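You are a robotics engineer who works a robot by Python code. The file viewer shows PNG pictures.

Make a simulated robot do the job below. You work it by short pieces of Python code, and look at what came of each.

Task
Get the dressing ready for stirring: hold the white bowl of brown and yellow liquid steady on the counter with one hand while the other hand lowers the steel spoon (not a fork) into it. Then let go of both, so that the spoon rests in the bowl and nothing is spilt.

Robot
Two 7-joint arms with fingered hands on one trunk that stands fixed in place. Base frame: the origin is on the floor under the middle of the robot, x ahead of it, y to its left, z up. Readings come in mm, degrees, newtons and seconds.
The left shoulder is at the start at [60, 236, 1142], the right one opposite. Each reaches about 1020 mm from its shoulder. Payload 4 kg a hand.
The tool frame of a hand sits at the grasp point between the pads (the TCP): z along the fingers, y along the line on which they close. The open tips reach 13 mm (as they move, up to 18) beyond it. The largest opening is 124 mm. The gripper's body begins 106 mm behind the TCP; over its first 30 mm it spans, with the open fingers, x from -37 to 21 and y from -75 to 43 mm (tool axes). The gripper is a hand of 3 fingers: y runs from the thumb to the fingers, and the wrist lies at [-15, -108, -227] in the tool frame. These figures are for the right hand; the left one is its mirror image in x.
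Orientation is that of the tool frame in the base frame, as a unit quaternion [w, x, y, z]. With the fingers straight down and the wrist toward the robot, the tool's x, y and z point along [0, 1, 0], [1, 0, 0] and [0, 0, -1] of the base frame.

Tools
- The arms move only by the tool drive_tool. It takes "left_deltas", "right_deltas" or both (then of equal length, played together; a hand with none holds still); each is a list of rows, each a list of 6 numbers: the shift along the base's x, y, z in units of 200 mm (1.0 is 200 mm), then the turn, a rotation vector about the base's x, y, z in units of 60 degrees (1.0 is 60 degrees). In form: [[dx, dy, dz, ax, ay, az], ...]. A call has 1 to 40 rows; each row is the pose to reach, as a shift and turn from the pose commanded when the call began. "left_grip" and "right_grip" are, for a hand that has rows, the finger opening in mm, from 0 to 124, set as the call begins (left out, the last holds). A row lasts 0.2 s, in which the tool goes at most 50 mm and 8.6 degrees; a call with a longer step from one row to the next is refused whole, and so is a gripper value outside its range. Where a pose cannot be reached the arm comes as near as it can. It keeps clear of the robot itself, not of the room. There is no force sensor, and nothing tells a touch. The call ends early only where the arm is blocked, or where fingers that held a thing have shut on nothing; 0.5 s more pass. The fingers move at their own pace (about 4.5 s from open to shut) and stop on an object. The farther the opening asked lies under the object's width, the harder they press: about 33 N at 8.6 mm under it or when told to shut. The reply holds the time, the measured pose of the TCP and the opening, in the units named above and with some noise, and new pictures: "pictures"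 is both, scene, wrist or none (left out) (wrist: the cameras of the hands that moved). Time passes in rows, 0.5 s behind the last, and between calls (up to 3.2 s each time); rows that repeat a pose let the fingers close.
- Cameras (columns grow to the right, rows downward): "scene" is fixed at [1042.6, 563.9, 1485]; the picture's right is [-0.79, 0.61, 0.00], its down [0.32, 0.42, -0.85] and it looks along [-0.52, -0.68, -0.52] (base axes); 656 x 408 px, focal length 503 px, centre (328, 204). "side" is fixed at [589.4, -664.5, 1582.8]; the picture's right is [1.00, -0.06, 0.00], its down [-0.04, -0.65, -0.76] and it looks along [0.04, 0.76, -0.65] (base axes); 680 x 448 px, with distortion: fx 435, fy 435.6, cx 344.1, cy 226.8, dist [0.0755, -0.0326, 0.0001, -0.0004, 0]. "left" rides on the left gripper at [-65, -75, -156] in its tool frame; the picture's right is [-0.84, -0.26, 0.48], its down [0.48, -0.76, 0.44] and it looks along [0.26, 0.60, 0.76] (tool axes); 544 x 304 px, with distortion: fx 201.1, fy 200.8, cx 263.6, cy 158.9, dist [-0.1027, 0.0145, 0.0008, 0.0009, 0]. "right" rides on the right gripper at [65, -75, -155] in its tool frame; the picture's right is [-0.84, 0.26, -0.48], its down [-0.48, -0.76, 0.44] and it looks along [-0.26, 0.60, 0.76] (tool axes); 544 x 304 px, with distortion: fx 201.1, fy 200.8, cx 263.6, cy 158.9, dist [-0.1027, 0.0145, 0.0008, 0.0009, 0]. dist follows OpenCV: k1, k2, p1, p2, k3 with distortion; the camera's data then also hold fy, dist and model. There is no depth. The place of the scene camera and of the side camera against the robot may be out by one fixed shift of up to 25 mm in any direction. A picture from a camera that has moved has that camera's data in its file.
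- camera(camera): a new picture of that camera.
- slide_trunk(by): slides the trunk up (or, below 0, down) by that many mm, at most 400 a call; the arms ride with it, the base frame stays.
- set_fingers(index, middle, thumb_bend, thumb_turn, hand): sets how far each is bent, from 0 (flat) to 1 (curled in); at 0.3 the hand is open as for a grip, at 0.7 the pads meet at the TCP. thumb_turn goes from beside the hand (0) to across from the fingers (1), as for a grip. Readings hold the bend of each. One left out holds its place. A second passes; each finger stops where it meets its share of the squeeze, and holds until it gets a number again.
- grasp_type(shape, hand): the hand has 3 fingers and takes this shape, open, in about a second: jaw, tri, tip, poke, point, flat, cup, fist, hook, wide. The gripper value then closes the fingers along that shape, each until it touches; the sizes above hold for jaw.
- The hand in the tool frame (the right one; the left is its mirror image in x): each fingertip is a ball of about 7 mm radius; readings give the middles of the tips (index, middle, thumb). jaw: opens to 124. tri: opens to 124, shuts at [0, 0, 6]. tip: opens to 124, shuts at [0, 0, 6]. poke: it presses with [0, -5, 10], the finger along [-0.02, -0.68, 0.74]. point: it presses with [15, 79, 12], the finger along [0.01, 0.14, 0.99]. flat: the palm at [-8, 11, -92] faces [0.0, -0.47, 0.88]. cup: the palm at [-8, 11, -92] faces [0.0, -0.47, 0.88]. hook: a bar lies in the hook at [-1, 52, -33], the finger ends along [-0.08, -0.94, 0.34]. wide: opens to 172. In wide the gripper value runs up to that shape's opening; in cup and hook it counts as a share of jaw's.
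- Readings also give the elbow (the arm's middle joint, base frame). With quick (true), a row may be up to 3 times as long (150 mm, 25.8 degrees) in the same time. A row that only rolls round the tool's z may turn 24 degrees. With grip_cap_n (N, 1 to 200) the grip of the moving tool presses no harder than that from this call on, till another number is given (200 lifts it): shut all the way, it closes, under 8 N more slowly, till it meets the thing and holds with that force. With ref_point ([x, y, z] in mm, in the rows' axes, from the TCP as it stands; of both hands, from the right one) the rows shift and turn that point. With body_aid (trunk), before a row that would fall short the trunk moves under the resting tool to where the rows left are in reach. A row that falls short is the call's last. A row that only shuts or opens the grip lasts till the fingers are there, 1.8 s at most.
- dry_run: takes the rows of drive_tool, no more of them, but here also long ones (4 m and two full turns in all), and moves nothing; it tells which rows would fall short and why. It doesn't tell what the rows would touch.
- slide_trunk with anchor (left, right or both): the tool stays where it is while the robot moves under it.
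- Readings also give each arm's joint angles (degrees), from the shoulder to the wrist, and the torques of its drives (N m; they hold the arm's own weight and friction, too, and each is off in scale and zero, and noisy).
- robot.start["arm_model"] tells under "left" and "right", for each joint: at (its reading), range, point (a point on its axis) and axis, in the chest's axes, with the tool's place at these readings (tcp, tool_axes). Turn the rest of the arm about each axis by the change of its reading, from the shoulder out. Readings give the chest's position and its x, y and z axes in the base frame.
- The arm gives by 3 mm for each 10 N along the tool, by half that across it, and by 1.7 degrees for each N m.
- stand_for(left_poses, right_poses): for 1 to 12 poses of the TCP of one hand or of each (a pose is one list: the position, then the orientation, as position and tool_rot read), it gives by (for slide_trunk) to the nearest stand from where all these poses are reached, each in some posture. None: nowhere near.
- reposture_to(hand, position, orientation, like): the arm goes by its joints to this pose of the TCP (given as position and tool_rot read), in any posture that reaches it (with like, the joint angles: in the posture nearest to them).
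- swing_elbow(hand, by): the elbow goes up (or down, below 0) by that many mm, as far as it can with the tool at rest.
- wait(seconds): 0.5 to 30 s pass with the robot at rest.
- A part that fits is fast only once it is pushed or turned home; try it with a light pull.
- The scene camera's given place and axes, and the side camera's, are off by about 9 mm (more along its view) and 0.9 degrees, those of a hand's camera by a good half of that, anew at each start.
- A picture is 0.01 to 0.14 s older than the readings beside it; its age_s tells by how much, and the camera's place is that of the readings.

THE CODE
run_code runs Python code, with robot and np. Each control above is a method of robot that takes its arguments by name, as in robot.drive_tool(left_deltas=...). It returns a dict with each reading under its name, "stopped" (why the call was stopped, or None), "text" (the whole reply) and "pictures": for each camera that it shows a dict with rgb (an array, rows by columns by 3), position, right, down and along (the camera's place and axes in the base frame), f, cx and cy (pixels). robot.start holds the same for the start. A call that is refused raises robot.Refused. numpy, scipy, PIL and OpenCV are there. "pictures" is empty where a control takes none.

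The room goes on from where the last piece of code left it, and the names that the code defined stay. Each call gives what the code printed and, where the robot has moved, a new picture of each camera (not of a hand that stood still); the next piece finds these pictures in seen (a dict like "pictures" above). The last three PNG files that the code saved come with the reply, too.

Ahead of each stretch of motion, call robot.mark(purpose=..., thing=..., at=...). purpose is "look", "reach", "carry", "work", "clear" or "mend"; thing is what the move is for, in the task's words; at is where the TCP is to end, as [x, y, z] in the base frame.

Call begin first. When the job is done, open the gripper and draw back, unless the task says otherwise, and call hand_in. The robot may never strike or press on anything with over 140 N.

Request:
begin()

```text
The code runs in /workdir/runs/start0.
t: 0.0
left_position: [568.1, 276.0, 1220.0]
left_tool_rot: [-0.001, 0.707, 0.707, 0.0]
left_width: 123.9
left_shape: jaw
left_bend: [0.3, 0.3, 0.3, 0.98]
left_fingertips: [[-8.4, 68.9, 4.7], [9.3, 70.3, 5.3], [-0.5, -69.0, 2.8]]
left_joint angles: [-6.6, 0.2, 1.0, 110.1, -34.5, 38.2, 22.2]
left_joint torques: [-2.88, -9.62, 4.31, -6.66, -0.01, -0.45, 0.12]
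left_elbow: [99.6, 365.2, 1516.6]
right_position: [526.1, -198.3, 1251.1]
right_tool_rot: [-0.002, 0.707, 0.707, -0.001]
right_width: 123.7
right_shape: jaw
right_bend: [0.3, 0.3, 0.3, 0.98]
right_fingertips: [[8.0, 68.8, 5.4], [-8.1, 69.2, 5.4], [0.0, -68.9, 1.5]]
right_joint angles: [-9.5, -2.9, 11.0, 112.8, -39.9, 45.7, 36.2]
right_joint torques: [-3.39, -8.49, 2.2, -9.77, -0.3, -0.55, 0.12]
right_elbow: [77.0, -363.0, 1519.2]
trunk travel left (down, up): [-505.0, 85.0]
chest position: [2.1, 0.1, 1141.3]
chest axes: [[1.0, 0.0, -0.0012], [0.0, 1.0, -0.0001], [0.0012, 0.0001, 1.0]]
at 0 s; pictures: scene, right, left, side
```

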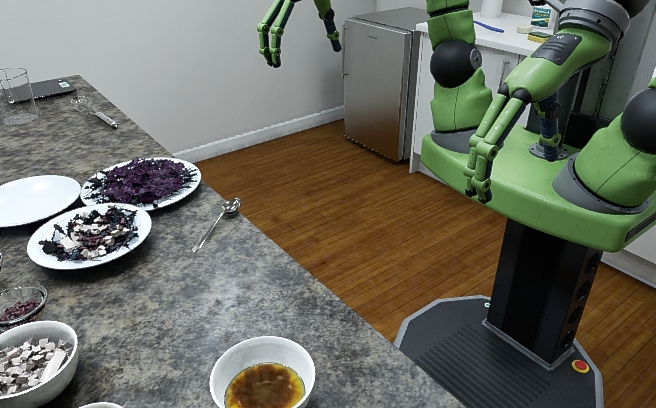

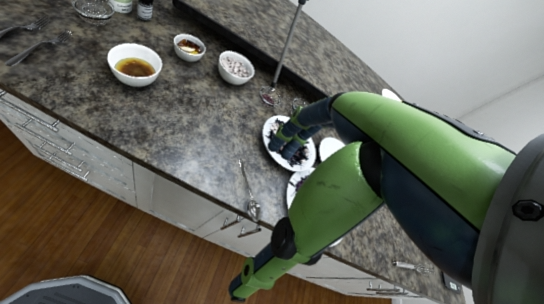

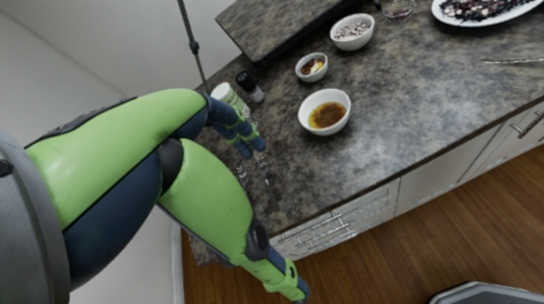

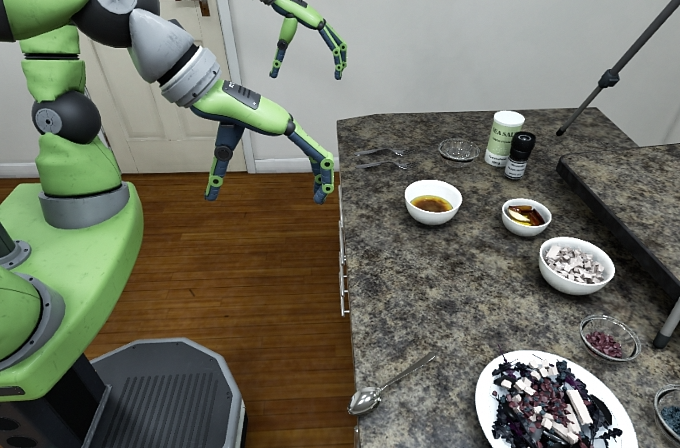

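```python
import cv2, json
from PIL import Image
S=robot.start
print(S.keys())
for k,p in S['pictures'].items():
    print(k,{a:(b if a!='rgb' else b.shape) for a,b in p.items()})
print(json.dumps(S['arm_model']))
def crop(p,x0,y0,x1,y1,s,name,grid=20):
    im=p['rgb'][y0:y1,x0:x1]
    im=cv2.resize(im,None,fx=s,fy=s,interpolation=cv2.INTER_CUBIC).copy()
    if grid:
        for x in range((x0//grid+1)*grid,x1,grid):
            X=int((x-x0+.5)*s); cv2.line(im,(X,0),(X,8),(255,255,0),1); cv2.putText(im,str(x),(X-12,20),0,0.4,(255,255,0),1)
        for y in range((y0//grid+1)*grid,y1,grid):
            Y=int((y-y0+.5)*s); cv2.line(im,(0,Y),(8,Y),(255,255,0),1); cv2.putText(im,str(y),(10,Y+4),0,0.4,(255,255,0),1)
    Image.fromarray(im).save(name)
    return im
P=S['pictures']
crop(P['side'],330,330,460,440,8,'a.png',10)
crop(P['scene'],170,180,270,270,10,'b.png',10)
crop(P['side'],330,100,580,260,5,'c.png',10)
```

```text
dict_keys(['stopped', 'text', 't', 'left_position', 'left_tool_rot', 'left_width', 'left_shape', 'left_bend', 'left_fingertips', 'left_joint angles', 'left_joint torques', 'left_elbow', 'right_position', 'right_tool_rot', 'right_width', 'right_shape', 'right_bend', 'right_fingertips', 'right_joint angles', 'right_joint torques', 'right_elbow', 'trunk travel left (down, up)', 'chest position', 'chest axes', 'pictures', 'arm_model'])
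scene {'position': array([1042.6,  563.9, 1485. ]), 'right': array([-0.7946,  0.6072,  0.    ]), 'down': array([ 0.3173,  0.4153, -0.8526]), 'along': array([-0.5177, -0.6774, -0.5226]), 'f': 502.7, 'cx': 328.0, 'cy': 204.0, 'age_s': 0.1, 'rgb': (408, 656, 3)}
right {'position': array([ 450.4, -132.4, 1406. ]), 'right': array([ 0.257 , -0.8375,  0.4821]), 'down': array([-0.7607, -0.483 , -0.4336]), 'along': array([ 0.596 , -0.2554, -0.7613]), 'f': 201.1, 'cx': 263.6, 'cy': 158.9, 'fy': 200.8, 'dist': array([-0.1027,  0.0145,  0.0008,  0.0009,  0.    ]), 'model': 'radial', 'age_s': 0.027, 'rgb': (304, 544, 3)}
left {'position': array([ 492.7,  212. , 1375.3]), 'right': array([-0.2561, -0.8381, -0.4816]), 'down': array([-0.7615,  0.4818, -0.4337]), 'along': array([ 0.5955,  0.2557, -0.7616]), 'f': 201.1, 'cx': 263.6, 'cy': 158.9, 'fy': 200.8, 'dist': array([-0.1027,  0.0145,  0.0008,  0.0009,  0.    ]), 'model': 'radial', 'age_s': 0.047, 'rgb': (304, 544, 3)}
side {'position': array([ 589.4, -664.5, 1582.8]), 'right': array([ 0.9985, -0.0556,  0.    ]), 'down': array([-0.0364, -0.6533, -0.7562]), 'along': array([ 0.0421,  0.755 , -0.6543]), 'f': 435.0, 'cx': 344.1, 'cy': 226.8, 'fy': 435.6, 'dist': array([ 0.0755, -0.0326,  0.0001, -0.0004,  0.    ]), 'model': 'radial', 'age_s': 0.108, 'rgb': (448, 680, 3)}
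{"left": {"at": [-6.56, 0.15, 0.96, 110.06, -34.48, 38.22, 22.23], "range": [[-129.0, 129.0], [-84.0, 118.0], [-147.0, 147.0], [2.0, 147.0], [-164.0, 164.0], [-115.0, 115.0], [-172.0, 172.0]], "point": [[58.8, 176.5, -161.3], [58.7, 235.5, 0.4], [58.8, 276.3, 112.4], [98.2, 366.8, 375.6], [222.2, 349.9, 377.4], [457.3, 290.8, 306.3], [499.5, 290.8, 250.5]], "axis": [[-0.0011, 0.3428, 0.9394], [0.1147, 0.9333, -0.3404], [-0.0016, -0.3425, -0.9395], [0.1314, 0.9313, -0.3397], [-0.9306, 0.2339, 0.2814], [0.3017, 0.9257, 0.2281], [-0.603, -0.0001, 0.7978]], "slides": [false, false, false, false, false, false, false], "tcp": [565.2, 275.7, 79.8], "tool_axes": [[-0.0002, 1.0, 0.0], [1.0, 0.0002, 0.0014], [0.0014, 0.0, -1.0]]}, "right": {"at": [-9.46, -2.87, 10.98, 112.85, -39.94, 45.7, 36.19], "range": [[-129.0, 129.0], [-84.0, 118.0], [-147.0, 147.0], [2.0, 147.0], [-164.0, 164.0], [-115.0, 115.0], [-172.0, 172.0]], "point": [[58.8, -176.7, -161.3], [58.7, -235.7, 0.3], [52.6, -277.5, 111.9], [75.3, -362.8, 378.7], [192.5, -320.5, 390.3], [415.3, -213.8, 337.4], [457.5, -213.8, 281.6]], "axis": [[0.0011, 0.343, -0.9393], [-0.1648, 0.9265, 0.3381], [-0.0506, -0.3503, 0.9353], [-0.3494, 0.8835, 0.312], [0.8819, 0.4226, -0.2092], [-0.4712, 0.8071, -0.3557], [0.6027, 0.0002, -0.798]], "slides": [false, false, false, false, false, false, false], "tcp": [523.1, -198.6, 110.8], "tool_axes": [[0.0, 1.0, 0.0002], [1.0, 0.0, 0.0011], [0.0011, 0.0002, -1.0]]}}
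at 0 s; pictures: a.png, b.png, c.png
```

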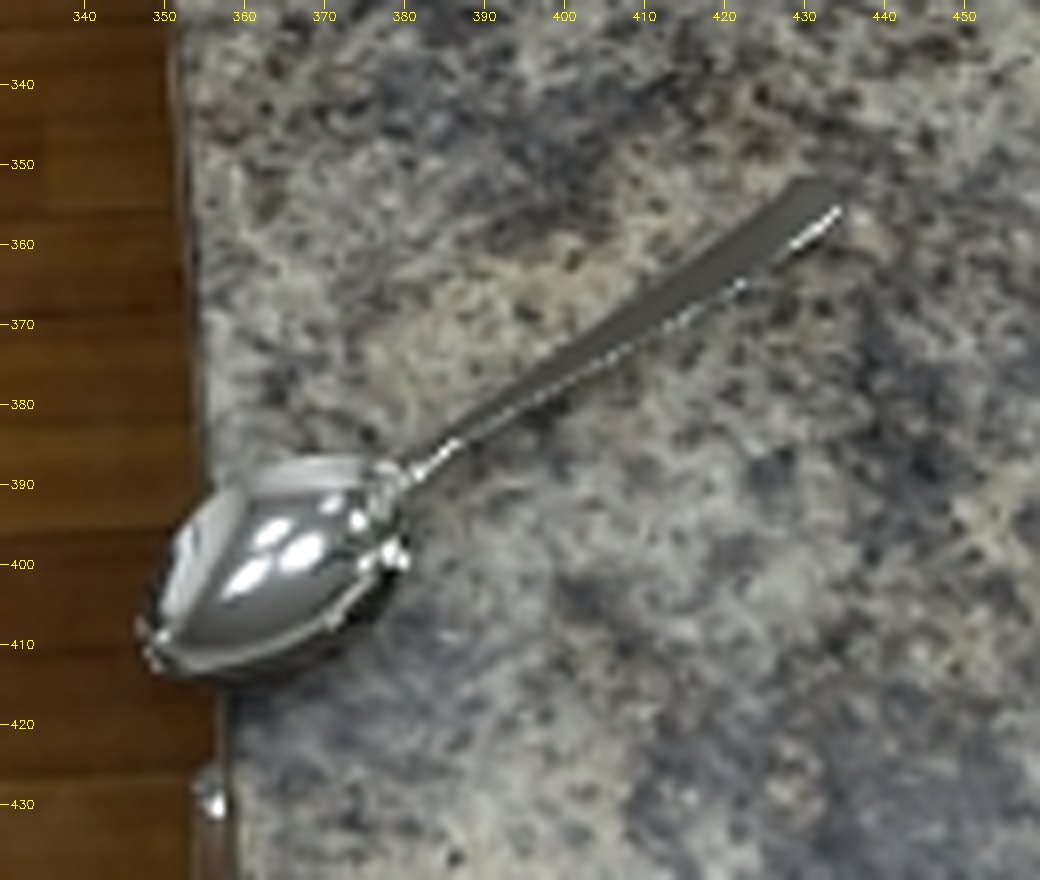

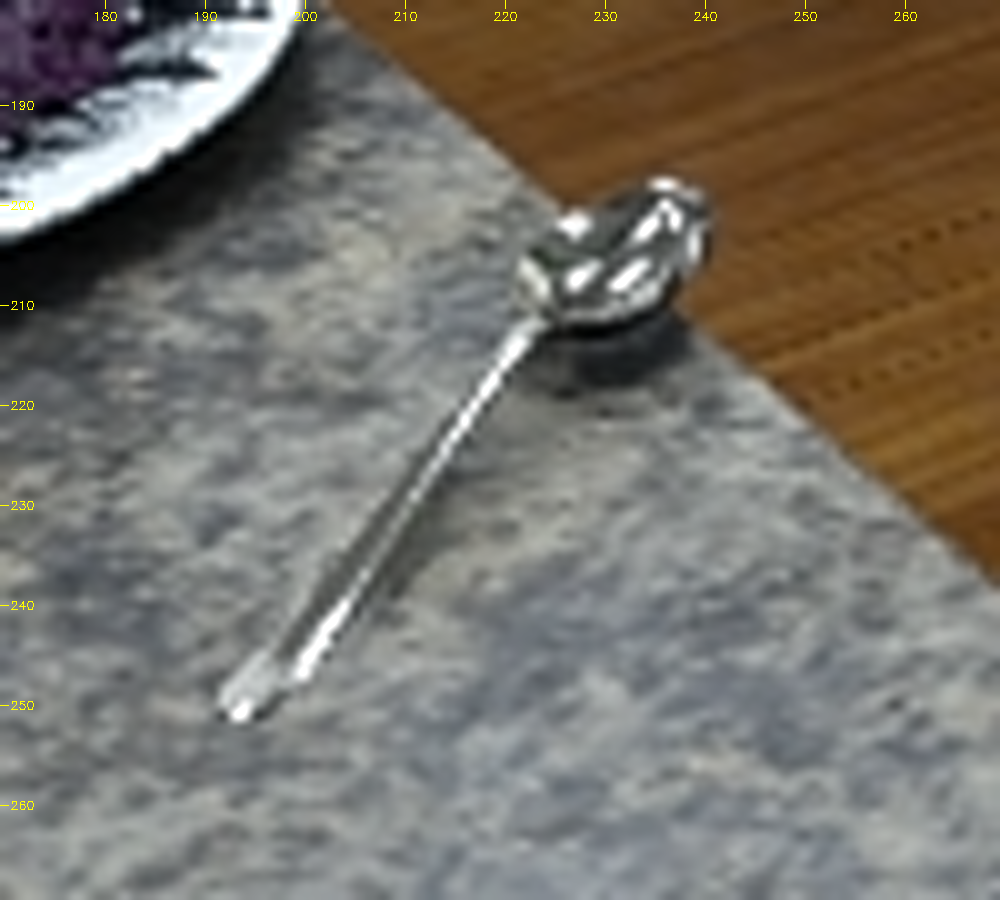

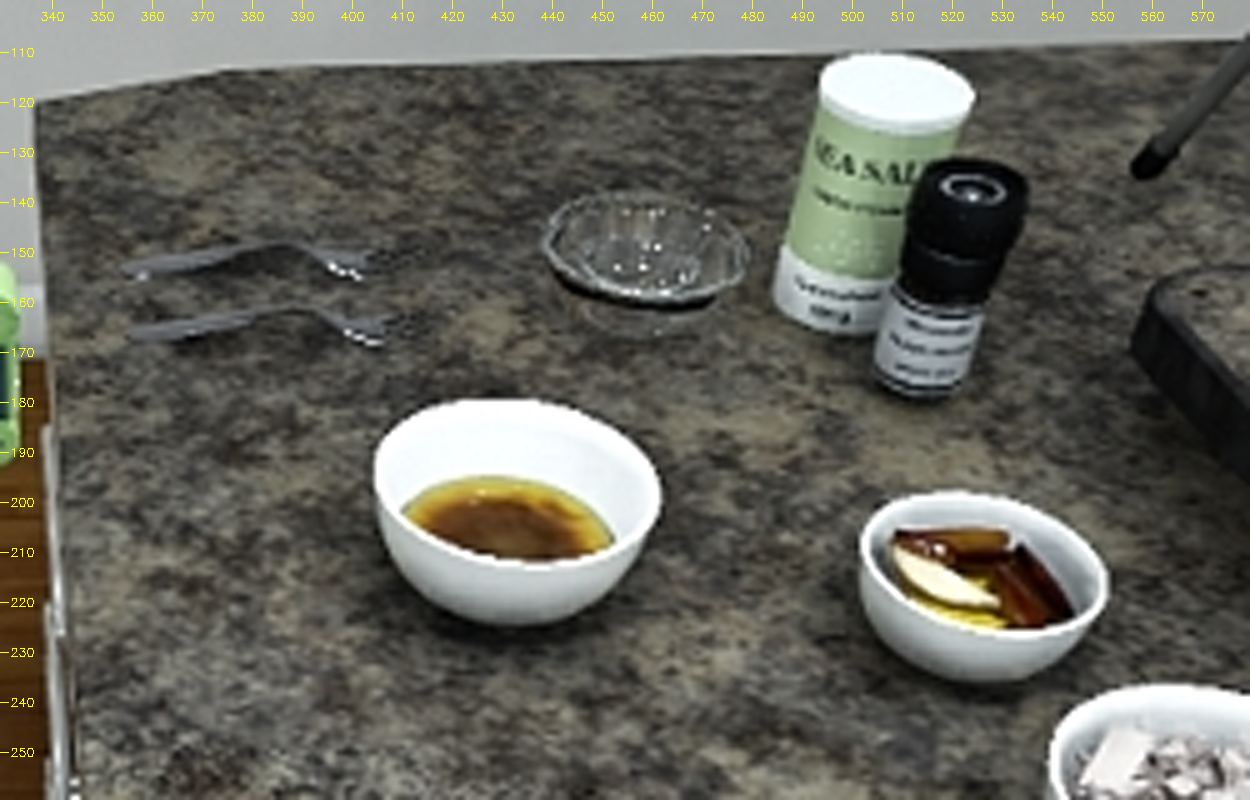

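```python
crop(P['scene'],195,320,335,408,8,'a.png',10)
crop(P['right'],90,20,290,240,5,'b.png',10)
crop(P['left'],270,0,544,160,4,'c.png',10)
```

```text
at 0 s; pictures: a.png, b.png, c.png
```

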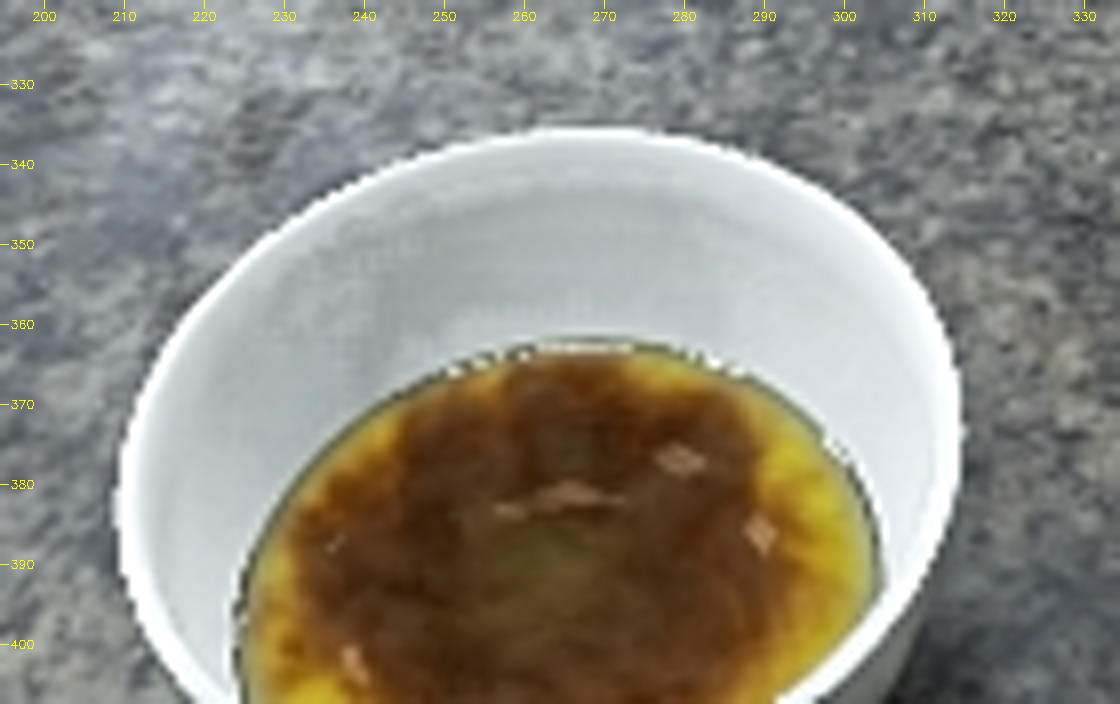

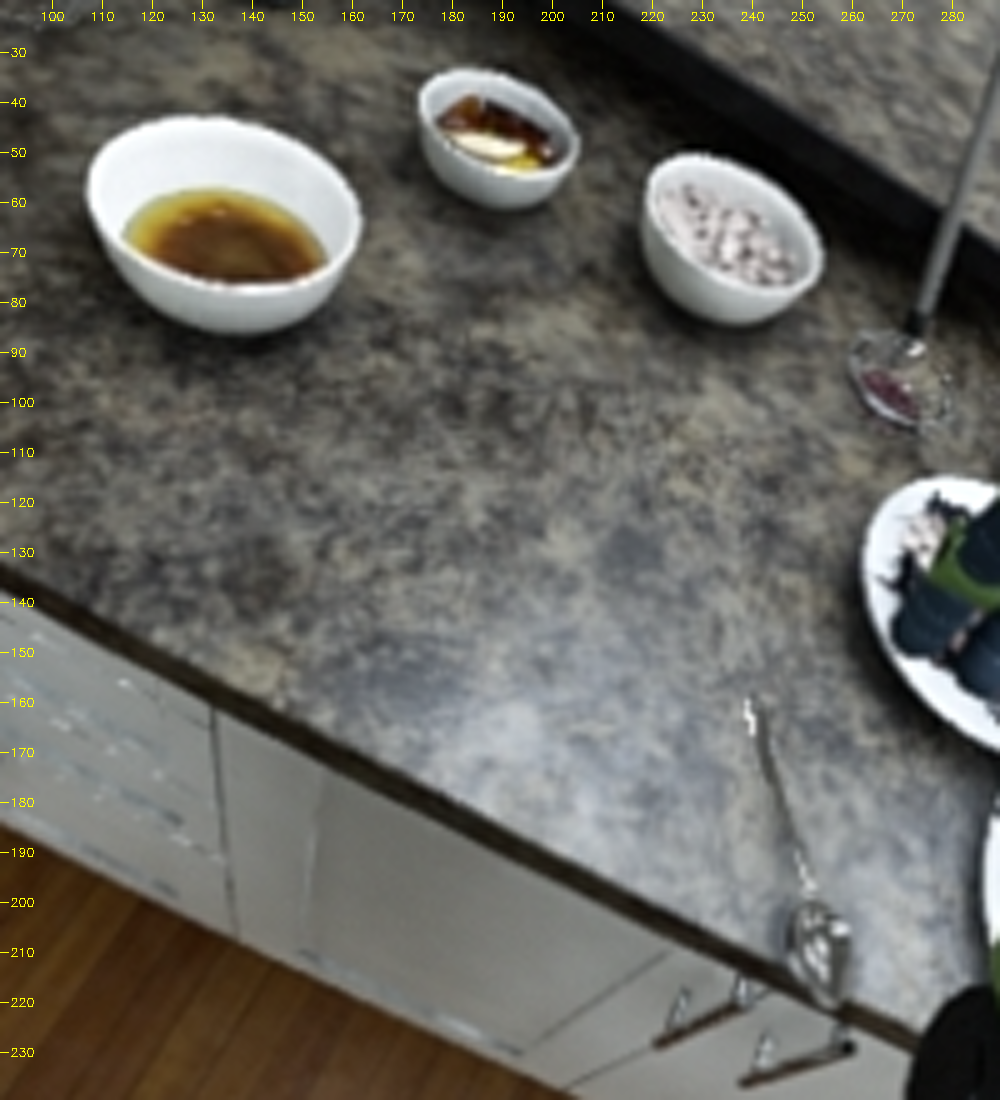

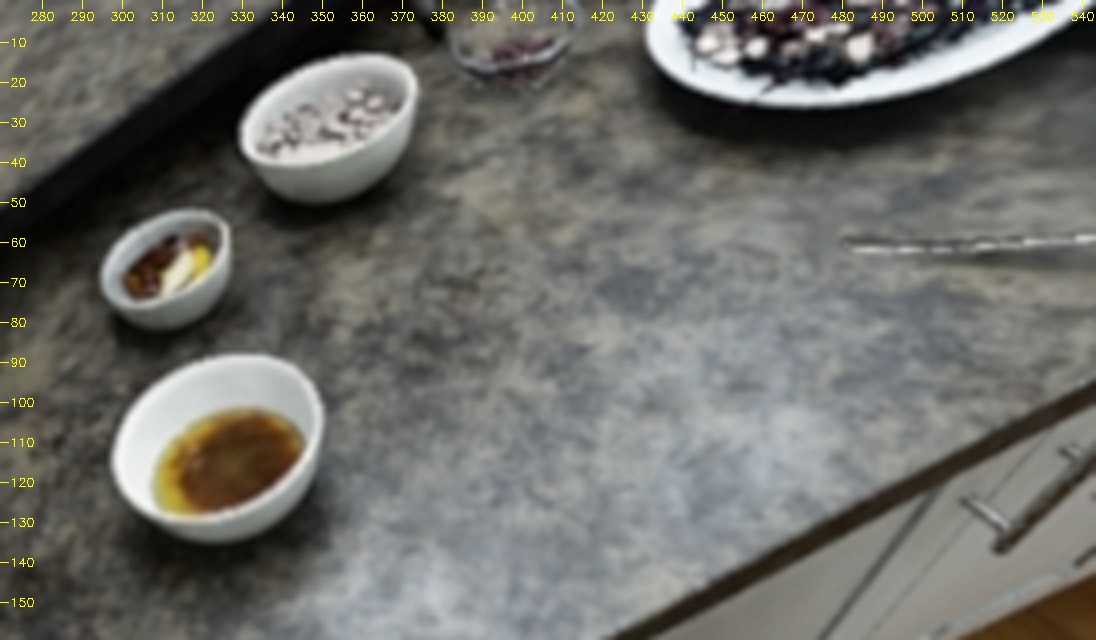

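```python
from scipy.spatial.transform import Rotation as Rot
from scipy.optimize import least_squares
np.set_printoptions(precision=2,suppress=True,linewidth=160)
def KD(p):
    K=np.array([[p['f'],0,p['cx']],[0,p.get('fy',p['f']),p['cy']],[0,0,1.]])
    return K,np.array(p.get('dist',np.zeros(5)),float)
def RC(p):
    R=np.array([p['right'],p['down'],p['along']]).T
    u,_,v=np.linalg.svd(R); return u@v
def ray(p,uv):
    K,D=KD(p)
    uv=np.array(uv,float).reshape(-1,1,2)
    n=cv2.undistortPointsIter(uv,K,D,None,None,(3,100,1e-9)).reshape(-1,2)
    d=np.c_[n,np.ones(len(n))]@RC(p).T
    return np.squeeze(d/np.linalg.norm(d,axis=1,keepdims=True))
def proj(p,X):
    K,D=KD(p)
    Xc=(np.array(X,float).reshape(-1,3)-p['position'])@RC(p)
    return np.squeeze(cv2.projectPoints(Xc,np.zeros(3),np.zeros(3),K,D)[0])
def tri(obs):
    A=np.zeros((3,3));b=np.zeros(3)
    for p,uv in obs:
        d=ray(p,uv);M=np.eye(3)-np.outer(d,d);A+=M;b+=M@p['position']
    X=np.linalg.solve(A,b)
    return X,[proj(p,X)-uv for p,uv in obs]
def onz(p,uv,z):
    d=ray(p,uv); 
    t=(z-p['position'][2])/d[...,2]
    return p['position']+d*np.expand_dims(t,-1)
print('handle end',tri([(P['side'],(435.5,353)),(P['scene'],(192.3,251.2)),(P['right'],(239,159)),(P['left'],(480,60.5))]))
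print('tip',tri([(P['side'],(348,411)),(P['scene'],(238.5,198)),(P['right'],(255.5,221))]))
print('neck',tri([(P['side'],(379,390.5)),(P['scene'],(223,211.5)),(P['right'],(251.5,199))]))
print('rimc',tri([(P['side'],(433,196)),(P['scene'],(262,377)),(P['right'],(134.5,60)),(P['left'],(324,108))]))
crop(P['side'],190,0,360,220,5,'a.png',10)
crop(P['scene'],240,0,600,220,3,'b.png',20)
```

```text
handle end (array([ 782.63, -225.59,  906.12]), [array([ 3.1 , -3.78]), array([-5.41, -4.17]), array([-1.25,  2.9 ]), array([-1.17,  4.27])])
tip (array([ 621.85, -328.08,  913.89]), [array([ 4.76, -3.01]), array([-3.5 , -1.63]), array([-2.94,  4.79])])
neck (array([ 674.62, -297.46,  914.37]), [array([ 4.64, -2.81]), array([-3.13, -1.85]), array([-2.86,  4.32])])
rimc (array([852.52, 157.4 , 965.86]), [array([ 2.58, -2.98]), array([-8.66, -6.63]), array([-1.92,  4.02]), array([-2.01,  3.49])])
at 0 s; pictures: a.png, b.png
```

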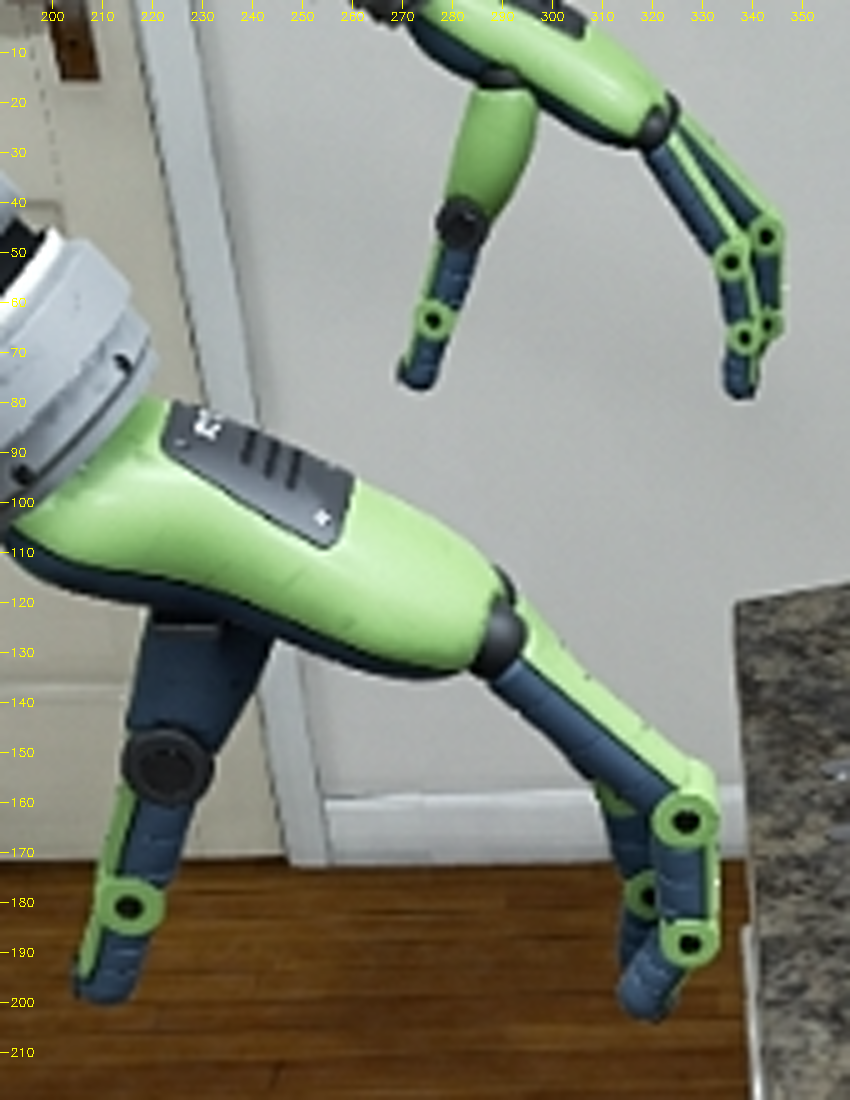

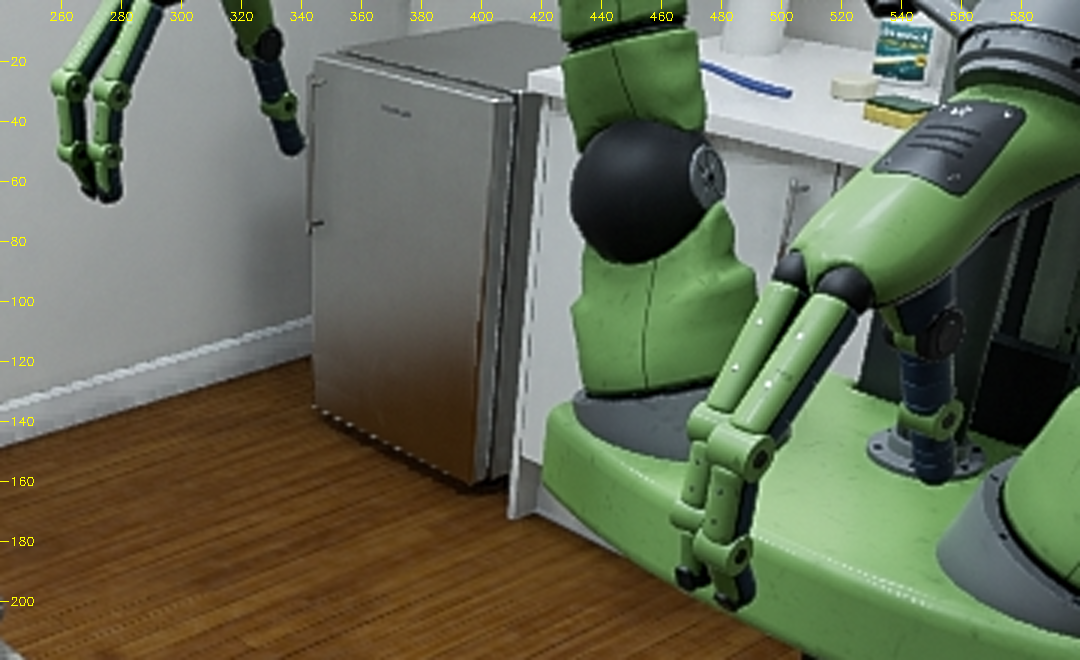

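```python
def Rq(q): return Rot.from_quat([q[1],q[2],q[3],q[0]])
def tips(r,h):
    return np.array(r[h+'_position'])+Rq(r[h+'_tool_rot']).apply(np.array(r[h+'_fingertips']))
def tile(p,c,half=16,s=10,marks=()):
    x0=int(round(c[0]))-half;y0=int(round(c[1]))-half
    im=cv2.copyMakeBorder(p['rgb'],100,100,100,100,cv2.BORDER_CONSTANT)[y0+100:y0+100+2*half,x0+100:x0+100+2*half]
    im=cv2.resize(im,None,fx=s,fy=s,interpolation=cv2.INTER_CUBIC).copy()
    for x in range((x0//5+1)*5,x0+2*half,5):
        X=int((x-x0+.5)*s); cv2.line(im,(X,0),(X,8),(255,255,0),1); cv2.putText(im,str(x),(X-12,20),0,0.4,(255,0,0),1)
    for y in range((y0//5+1)*5,y0+2*half,5):
        Y=int((y-y0+.5)*s); cv2.line(im,(0,Y),(8,Y),(255,255,0),1); cv2.putText(im,str(y),(10,Y+4),0,0.4,(255,0,0),1)
    for (u,v,r) in marks:
        cv2.circle(im,(int((u-x0+.5)*s),int((v-y0+.5)*s)),int(r*s),(255,0,0),1)
    return im
def tiptiles(P,r,pairs,name):
    rows=[]
    for cam,h in pairs:
        p=P[cam];T=tips(r,h);uv=proj(p,T)
        rr=7*p['f']/((T-p['position'])@p['along'])
        m=[(u,v,q) for (u,v),q in zip(uv,rr)]
        print(cam,h,uv.round(1).tolist())
        rows.append(np.hstack([tile(p,uv[:2].mean(0),20,8,m),tile(p,uv[2],20,8,m)]))
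    if len(rows)%2: rows.append(rows[0]*0)
    Image.fromarray(np.vstack([np.hstack(rows[i:i+2]) for i in range(0,len(rows),2)])).save(name)
tiptiles(P,S,[('side','right'),('side','left'),('scene','right'),('scene','left'),('right','right'),('left','left')],'a.png')
```

```text
side right [[328.4, 185.5], [329.0, 192.7], [221.5, 189.5]]
side left [[342.1, 72.3], [342.3, 69.4], [277.8, 71.0]]
scene right [[268.8, 58.6], [263.8, 56.7], [329.2, 43.0]]
scene left [[457.7, 184.2], [469.7, 191.5], [537.3, 151.8]]
right right [[271.0, 147.8], [282.8, 154.6], [238.5, 288.5]]
left left [[257.8, 146.6], [244.8, 153.7], [292.8, 287.8]]
at 0 s; pictures: a.png
```

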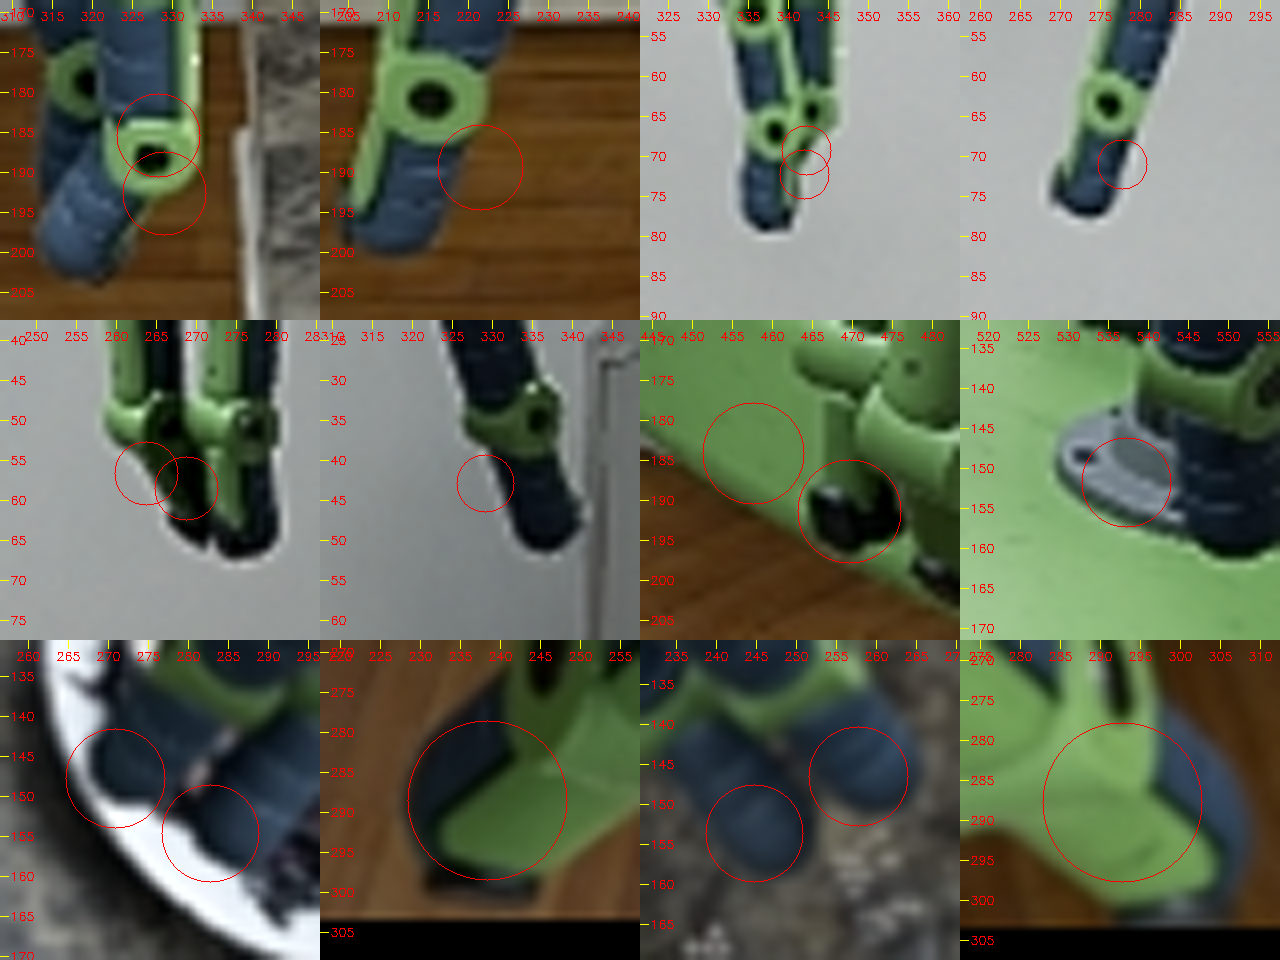

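```python
def rect(p,z,x0=600,x1=1150,y0=-600,y1=550,s=1.5):
    xs=np.arange(x0,x1,s);ys=np.arange(y1,y0,-s)
    X,Y=np.meshgrid(xs,ys)
    W=np.c_[X.ravel(),Y.ravel(),np.full(X.size,z)]
    uv=proj(p,W).reshape(*X.shape,2).astype(np.float32)
    Xc=(W-p['position'])@RC(p)
    ok=((Xc[:,2]>0)&(np.hypot(Xc[:,0],Xc[:,1])<2.2*Xc[:,2])).reshape(X.shape)
    uv[~ok]=-100
    return cv2.remap(p['rgb'],uv[...,0],uv[...,1],cv2.INTER_CUBIC),uv
RE={k:rect(P[k],905) for k in P}
Image.fromarray(np.hstack([RE[k][0] for k in ['side','scene','right','left']])).save('a.png')
```

```text
at 0 s; pictures: a.png
```

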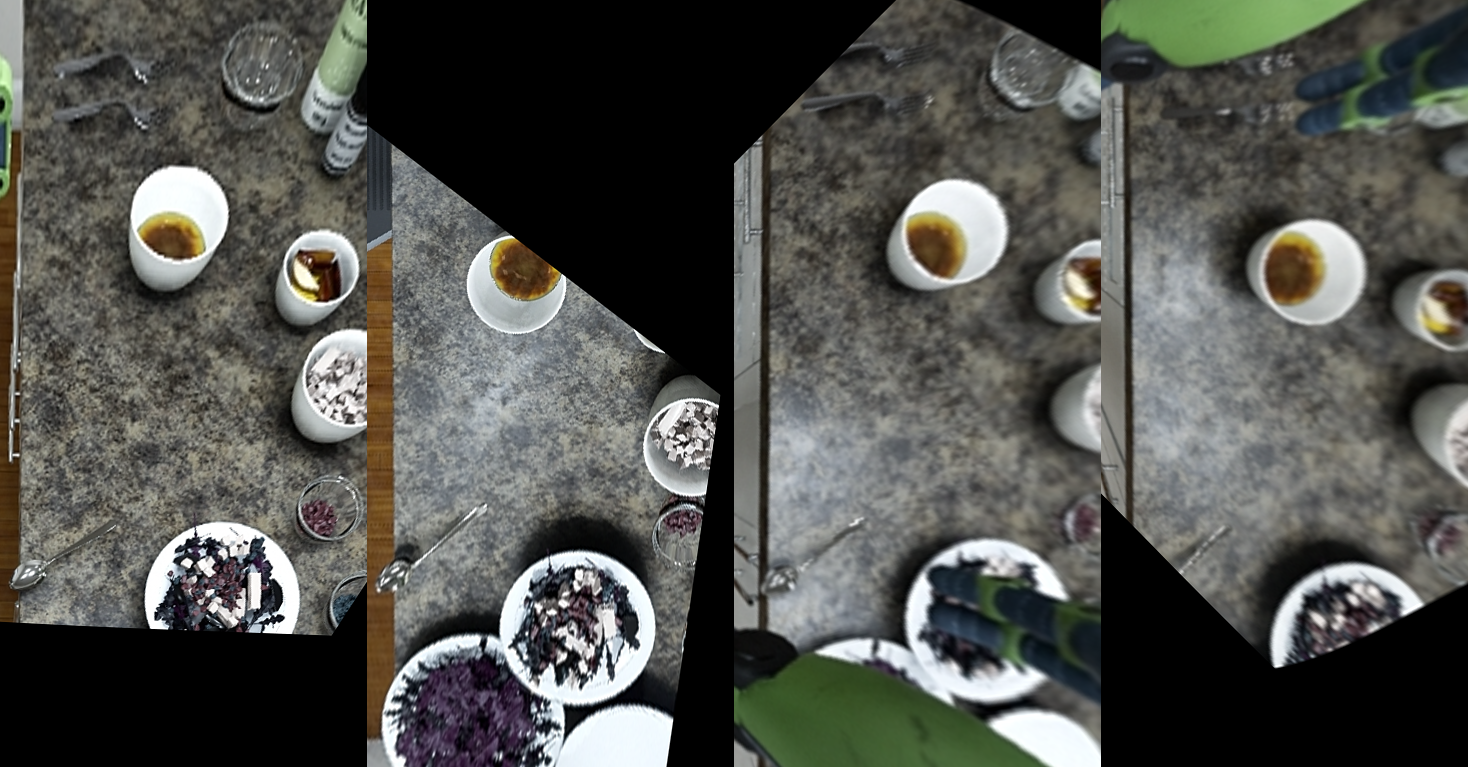

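```python
def bp(im,s1=1.6,s2=8):
    g=cv2.cvtColor(im,cv2.COLOR_RGB2GRAY).astype(np.float32)
    g=np.log(g+20)
    return cv2.GaussianBlur(g,(0,0),s1)-cv2.GaussianBlur(g,(0,0),s2)
def okmask(im):
    g=im.astype(int);mx=g.max(2);mn=g.min(2)
    bad=(mx<6)|(mn>205)|((mx-mn)>45)
    return ~cv2.dilate(bad.astype(np.uint8),np.ones((9,9),np.uint8)).astype(bool)
def matches(Ra,Rb,h=20,sr=28,step=24,thr=0.6):
    A=bp(Ra[0]);B=bp(Rb[0]);ma=okmask(Ra[0]);mb=okmask(Rb[0]);out=[]
    H,W=A.shape
    for y in range(h+sr,H-h-sr,step):
        for x in range(h+sr,W-h-sr,step):
            if ma[y-h:y+h+1,x-h:x+h+1].mean()<0.97: continue
            r=cv2.matchTemplate(B[y-h-sr:y+h+sr+1,x-h-sr:x+h+sr+1],A[y-h:y+h+1,x-h:x+h+1],cv2.TM_CCOEFF_NORMED)
            j,i=np.unravel_index(r.argmax(),r.shape)
            if r.max()<thr or min(i,j)<1 or max(i,j)>=2*sr: continue
            dx=.5*(r[j,i-1]-r[j,i+1])/(r[j,i-1]-2*r[j,i]+r[j,i+1]);dy=.5*(r[j-1,i]-r[j+1,i])/(r[j-1,i]-2*r[j,i]+r[j+1,i])
            xb=x+i-sr;yb=y+j-sr
            if mb[yb-h:yb+h+1,xb-h:xb+h+1].mean()<0.97: continue
            ub=[cv2.getRectSubPix(np.ascontiguousarray(Rb[1][...,c]),(1,1),(float(xb+dx),float(yb+dy)))[0,0] for c in (0,1)]
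            out.append((Ra[1][y,x].astype(float),np.array(ub,float),r.max()))
    return out
import itertools
MM={}
for a,b in itertools.combinations(['side','scene','right','left'],2):
    MM[a,b]=matches(RE[a],RE[b]);print(a,b,len(MM[a,b]))
def adj(p,v,sh=np.zeros(3)):
    # v: shift(3, camera axes), rot(3 deg, camera axes)
    R=RC(p);q=dict(p);q['position']=p['position']+R@v[:3]+sh
    R2=R@Rot.from_rotvec(np.radians(v[3:6])).as_matrix()
    q['right'],q['down'],q['along']=R2.T
    return q
cams=['side','scene','right','left']
def cal(name,p,x):
    i=cams.index(name)
    return adj(p,x[6*i:6*i+6],x[24:27] if i<2 else np.zeros(3))
TR=tips(S,'right');TL=tips(S,'left')
known=[('side',P['side'],TR[1],(318.8,198.3)),('side',P['side'],TR[2],(210.7,195.0)),('side',P['side'],TL[0],(337.3,76.2)),('side',P['side'],TL[2],(273,74.4)),
('scene',P['scene'],TR[0],(276.3,63.2)),('scene',P['scene'],TR[2],(336.8,47.5)),('scene',P['scene'],TL[0],(470,190.7)),('scene',P['scene'],TL[1],(484,197)),('scene',P['scene'],TL[2],(550.5,155)),
('right',P['right'],TR[0],(273,145.5)),('right',P['right'],TR[1],(285.5,153.5)),('right',P['right'],TR[2],(239,289)),
('left',P['left'],TL[0],(259,144.8)),('left',P['left'],TL[1],(246.5,152.3)),('left',P['left'],TL[2],(297.5,291))]
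pairsM=[(a,P[a],b,P[b],np.array([m[0] for m in M]),np.array([m[1] for m in M])) for (a,b),M in MM.items() if M]
def res(x,verbose=False):
    r=[]
    for a,pa,b,pb,ua,ub in pairsM:
        Xa=onz(cal(a,pa,x),ua,x[27]).reshape(-1,3);Xb=onz(cal(b,pb,x),ub,x[27]).reshape(-1,3)
        d=(Xa-Xb)[:,:2]
        if verbose: print(a,b,len(d),np.median(np.abs(d),0))
        r.append(d.ravel()/1.0)
    for n,p,X,uv in known:
        d=proj(cal(n,p,x),X)-uv
        if verbose: print(n,d)
        r.append(d/(1.0 if n in('side','scene') else 1.5))
    for i in range(4):
        k=1 if i<2 else .55
        r.append(x[6*i:6*i+3]/(6*k));r.append(x[6*i+3:6*i+6]/(.6*k))
    r.append(x[24:27]/12)
    return np.concatenate(r)
x0=np.zeros(28);x0[27]=905
sol=least_squares(res,x0,loss='soft_l1');sol=least_squares(res,sol.x,loss='cauchy',f_scale=2);XC=sol.x
print(XC[:24].reshape(4,6),XC[24:]);_=res(XC,True)
print(np.sqrt(np.diag(np.linalg.inv(sol.jac.T@sol.jac)))[27])
```

```text
side scene 70
side right 131
side left 107
scene right 68
scene left 61
right left 145
[[ 6.54 -5.77  6.36  0.07 -0.28 -0.38]
 [-1.47 -4.89 12.4   0.3  -0.36  0.43]
 [-1.07  1.06  1.61 -0.16 -0.21 -0.49]
 [-2.1   2.43  4.86  0.26  0.02  0.3 ]] [  9.99  -0.61   2.99 911.55]
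side scene 70 [0.15 0.11]
side right 131 [0.14 0.14]
side left 107 [0.21 0.25]
scene right 68 [0.2  0.16]
scene left 61 [0.2  0.21]
right left 145 [0.23 0.2 ]
side [-0.37  0.68]
side [-0.62  0.11]
side [ 0.2  -0.27]
side [ 0.02 -0.1 ]
scene [-0.04  0.35]
scene [-0.38 -0.33]
scene [ 1.41 -1.01]
scene [-0.13  0.05]
scene [0.18 0.89]
right [-0.16  0.78]
right [-0.8  -0.23]
right [ 0.32 -1.39]
left [0.43 0.18]
left [-0.36  0.08]
left [-0.08 -1.16]
0.936490780665098
at 0 s; pictures: none, as the robot has not moved
```

```python
C={k:cal(k,P[k],XC) for k in P}; ZC=XC[27]
print('handle end',tri([(C['side'],(435.5,353)),(C['scene'],(192.3,251.2)),(C['right'],(239,159)),(C['left'],(480,60.5))]))
print('tip',tri([(C['side'],(348,411)),(C['scene'],(238.5,198)),(C['right'],(255.5,221))]))
print('neck',tri([(C['side'],(379,390.5)),(C['scene'],(223,211.5)),(C['right'],(251.5,199))]))
print('rimc',tri([(C['side'],(433,196)),(C['scene'],(262,377)),(C['right'],(134.5,60)),(C['left'],(324,108))]))
# silhouettes of the bowl
def sil(p,seed,half,thr=165,s=6):
    x0=max(0,seed[0]-half);y0=max(0,seed[1]-half)
    im=cv2.resize(p['rgb'][y0:seed[1]+half,x0:seed[0]+half],None,fx=s,fy=s,interpolation=cv2.INTER_CUBIC)
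    m=(im.min(2)>thr).astype(np.uint8)
    m=cv2.morphologyEx(m,cv2.MORPH_OPEN,np.ones((9,9),np.uint8))
    cs,_=cv2.findContours(m,cv2.RETR_EXTERNAL,cv2.CHAIN_APPROX_NONE)
    c=max(cs,key=cv2.contourArea)[:,0]
    return (c+.5)/s-.5+[x0,y0]
SI={'side':sil(P['side'],(433,202),36),'scene':sil(P['scene'],(262,377),62,195),'right':sil(P['right'],(134,64),34,150),'left':sil(P['left'],(324,111),32,140)}
rim={'side':SI['side'][SI['side'][:,1]<194][::8],
 'scene':np.array([(208.7,382),(212,368),(220,355.3),(230,347.3),(240,341.6),(250,337.8),(260,335.8),(270,335.4),(280,336.6),(290,339.8),(300,345.6),(310,356.8),(314.6,372),(313.5,382),(210.5,393),(216,404)]),
 'right':SI['right'][(SI['right'][:,1]<54+(SI['right'][:,0]-107)*.17)][::8],
 'left':SI['left'][(SI['left'][:,1]<112-(SI['left'][:,0]-297)*.25)][::8]}
def rr(v): return np.concatenate([np.linalg.norm(onz(C[k],u,v[2])[:,:2]-v[:2],axis=1)-v[3] for k,u in rim.items()])
s=least_squares(rr,[850,157,970,65],loss='soft_l1');B=s.x;print('rim',B,np.std(s.fun))
liq={'scene':np.array([(224,398),(226,388),(232,379),(240,371.5),(250,366),(260,362.8),(270,362.3),(280,363.6),(290,368.5),(298,375),(303,383),(304.5,391)]),
'side':np.array([(410,201.5),(414,197.8),(420,195.6),(428,194.6),(436,195.8),(444,199),(450,204),(452.3,207.5)]),
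'right':np.array([(114.5,65),(120,59.7),(130,57.2),(140,58.4),(150,63.6),(155,70)]),
'left':np.array([(307.5,119),(311,110),(320,103.5),(330,101.3),(340,103.5),(345.5,109)])}
def rl(v): return np.concatenate([np.linalg.norm(onz(C[k],u,v[2])[:,:2]-v[:2],axis=1)-v[3] for k,u in liq.items()])
s=least_squares(rl,[850,157,940,50],loss='soft_l1');print('liq',s.x,np.std(s.fun));LQ=s.x
# outer profile: largest radius at each height that stays within the silhouettes
for z in np.arange(ZC,B[2]+2,5):
    o=[]
    for k in ['side','right','left']:
        hull=cv2.convexHull(SI[k].astype(np.float32))
        best=0
        for r in np.arange(10,75,.25):
            a=np.linspace(0,2*np.pi,60);uv=proj(C[k],np.c_[B[0]+r*np.cos(a),B[1]+r*np.sin(a),np.full(60,z)])
            if all(cv2.pointPolygonTest(hull,(float(u),float(v)),False)>=0 for u,v in uv): best=r
        o.append(best)
    print(round(z-ZC),o)
print('edge',onz(C['side'],[(352,340),(359,435),(338,130)],ZC),onz(C['scene'],[(205,181),(265,234.5)],ZC))
```

```text
handle end (array([ 786.77, -224.57,  912.16]), [array([-1.64,  0.15]), array([0.18, 0.56]), array([ 0.72, -0.31]), array([-0.63, -0.26])])
tip (array([ 629.67, -327.41,  925.84]), [array([ 0.16, -0.44]), array([0.07, 0.25]), array([0.27, 0.23])])
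neck (array([ 681.58, -297.17,  925.96]), [array([ 0.39, -0.03]), array([0.65, 0.21]), array([ 0.36, -0.05])])
rimc (array([854.56, 155.15, 970.96]), [array([-0.32,  0.16]), array([ 0.08, -1.27]), array([0.96, 0.37]), array([-1.15,  0.58])])
rim [854.89 155.02 973.1   66.74] 0.6919523817859787
liq [854.49 155.37 936.13  52.38] 0.7755098296092183
0 [np.float64(12.75), np.float64(21.0), np.float64(25.25)]
5 [np.float64(19.0), np.float64(25.75), np.float64(29.0)]
10 [np.float64(25.25), np.float64(30.75), np.float64(32.75)]
15 [np.float64(31.5), np.float64(35.5), np.float64(36.25)]
20 [np.float64(37.5), np.float64(40.25), np.float64(40.0)]
25 [np.float64(43.5), np.float64(45.0), np.float64(43.75)]
30 [np.float64(49.75), np.float64(50.0), np.float64(47.25)]
35 [np.float64(55.75), np.float64(54.75), np.float64(51.0)]
40 [np.float64(59.5), np.float64(58.25), np.float64(54.75)]
45 [np.float64(61.0), np.float64(60.75), np.float64(58.0)]
50 [np.float64(62.5), np.float64(63.0), np.float64(61.0)]
55 [np.float64(63.75), np.float64(64.5), np.float64(64.0)]
60 [np.float64(65.0), np.float64(65.75), np.float64(66.75)]
edge [[ 644.24 -191.14  911.55]
 [ 644.51 -358.22  911.55]
 [ 647.89  594.22  911.55]] [[ 642.92 -472.18  911.55]
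 [ 646.83 -189.47  911.55]]
at 0 s; pictures: none, as the robot has not moved
```

```python
def avg(cam,n=6):
    ps=[robot.camera(camera=cam)['pictures'][cam] for _ in range(n)]
    q=dict(ps[0]);q['rgb']=np.mean([p['rgb'] for p in ps],0).round().astype(np.uint8)
    for k in('position','right','down','along'): q[k]=np.mean([p[k] for p in ps],0)
    return q
A0={k:avg(k) for k in cams}
CA={k:cal(k,A0[k],XC) for k in cams}
T0=np.array([629.7,-327.4,0]);hd=np.array([787.5-629.7,-224.3+327.4,0]);hd/=np.linalg.norm(hd);nd=np.array([-hd[1],hd[0],0])
print(np.degrees(np.arctan2(hd[1],hd[0])))
def strip(p,z,s=6,w=28):
    a=np.arange(-10,200,1/s);b=np.arange(w,-w,-1/s);Aa,Bb=np.meshgrid(a,b)
    W=T0+Aa[...,None]*hd+Bb[...,None]*nd;W[...,2]=z(Aa) if callable(z) else z
    uv=proj(p,W.reshape(-1,3)).reshape(*Aa.shape,2).astype(np.float32)
    im=cv2.remap(p['rgb'],uv[...,0],uv[...,1],cv2.INTER_CUBIC)
    for t in range(0,200,10):
        X=int((t+10)*s);cv2.putText(im,str(t),(X-10,12),0,.4,(255,255,0),1)
        for bb in(-10,0,10): cv2.circle(im,(X,int((w-bb)*s)),1,(255,0,0),-1)
    return im
Image.fromarray(np.vstack([strip(CA[k],ZC+10) for k in ['side','scene','right']])).save('a.png')
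def ony(p,uv,y):
    d=ray(p,uv);return p['position']+d*(y-p['position'][1])/d[1]
for n,uv,dy in [('thMCP',(223,153),-11),('thIP',(215,181),-8),('thtip',(210.7,195),0),('thbase_in',(243,129),0),('thbase_out',(218,124),0),('MCP',(289,127),-20),('PIP',(326.7,163.5),-20),('DIP',(327.3,188.2),-18),('tip',(318.8,198.3),-8)]:
    X=ony(C['side'],uv,-198.3+dy);print(n,Rq(S['right_tool_rot']).inv().apply(X-S['right_position']))
```

```text
33.15894175851836
thMCP [-10.91 -38.97 -66.54]
thIP [ -7.96 -56.3  -25.59]
thtip [ -0.   -68.09   1.34]
thbase_in [  0.13 -13.81 -91.  ]
thbase_out [  0.14 -40.68 -97.5 ]
MCP [ -19.85   40.45 -103.44]
PIP [-19.92  80.93 -55.6 ]
DIP [-17.97  80.94 -18.48]
tip [-8.01 69.71  4.38]
at 0 s; pictures: a.png
```

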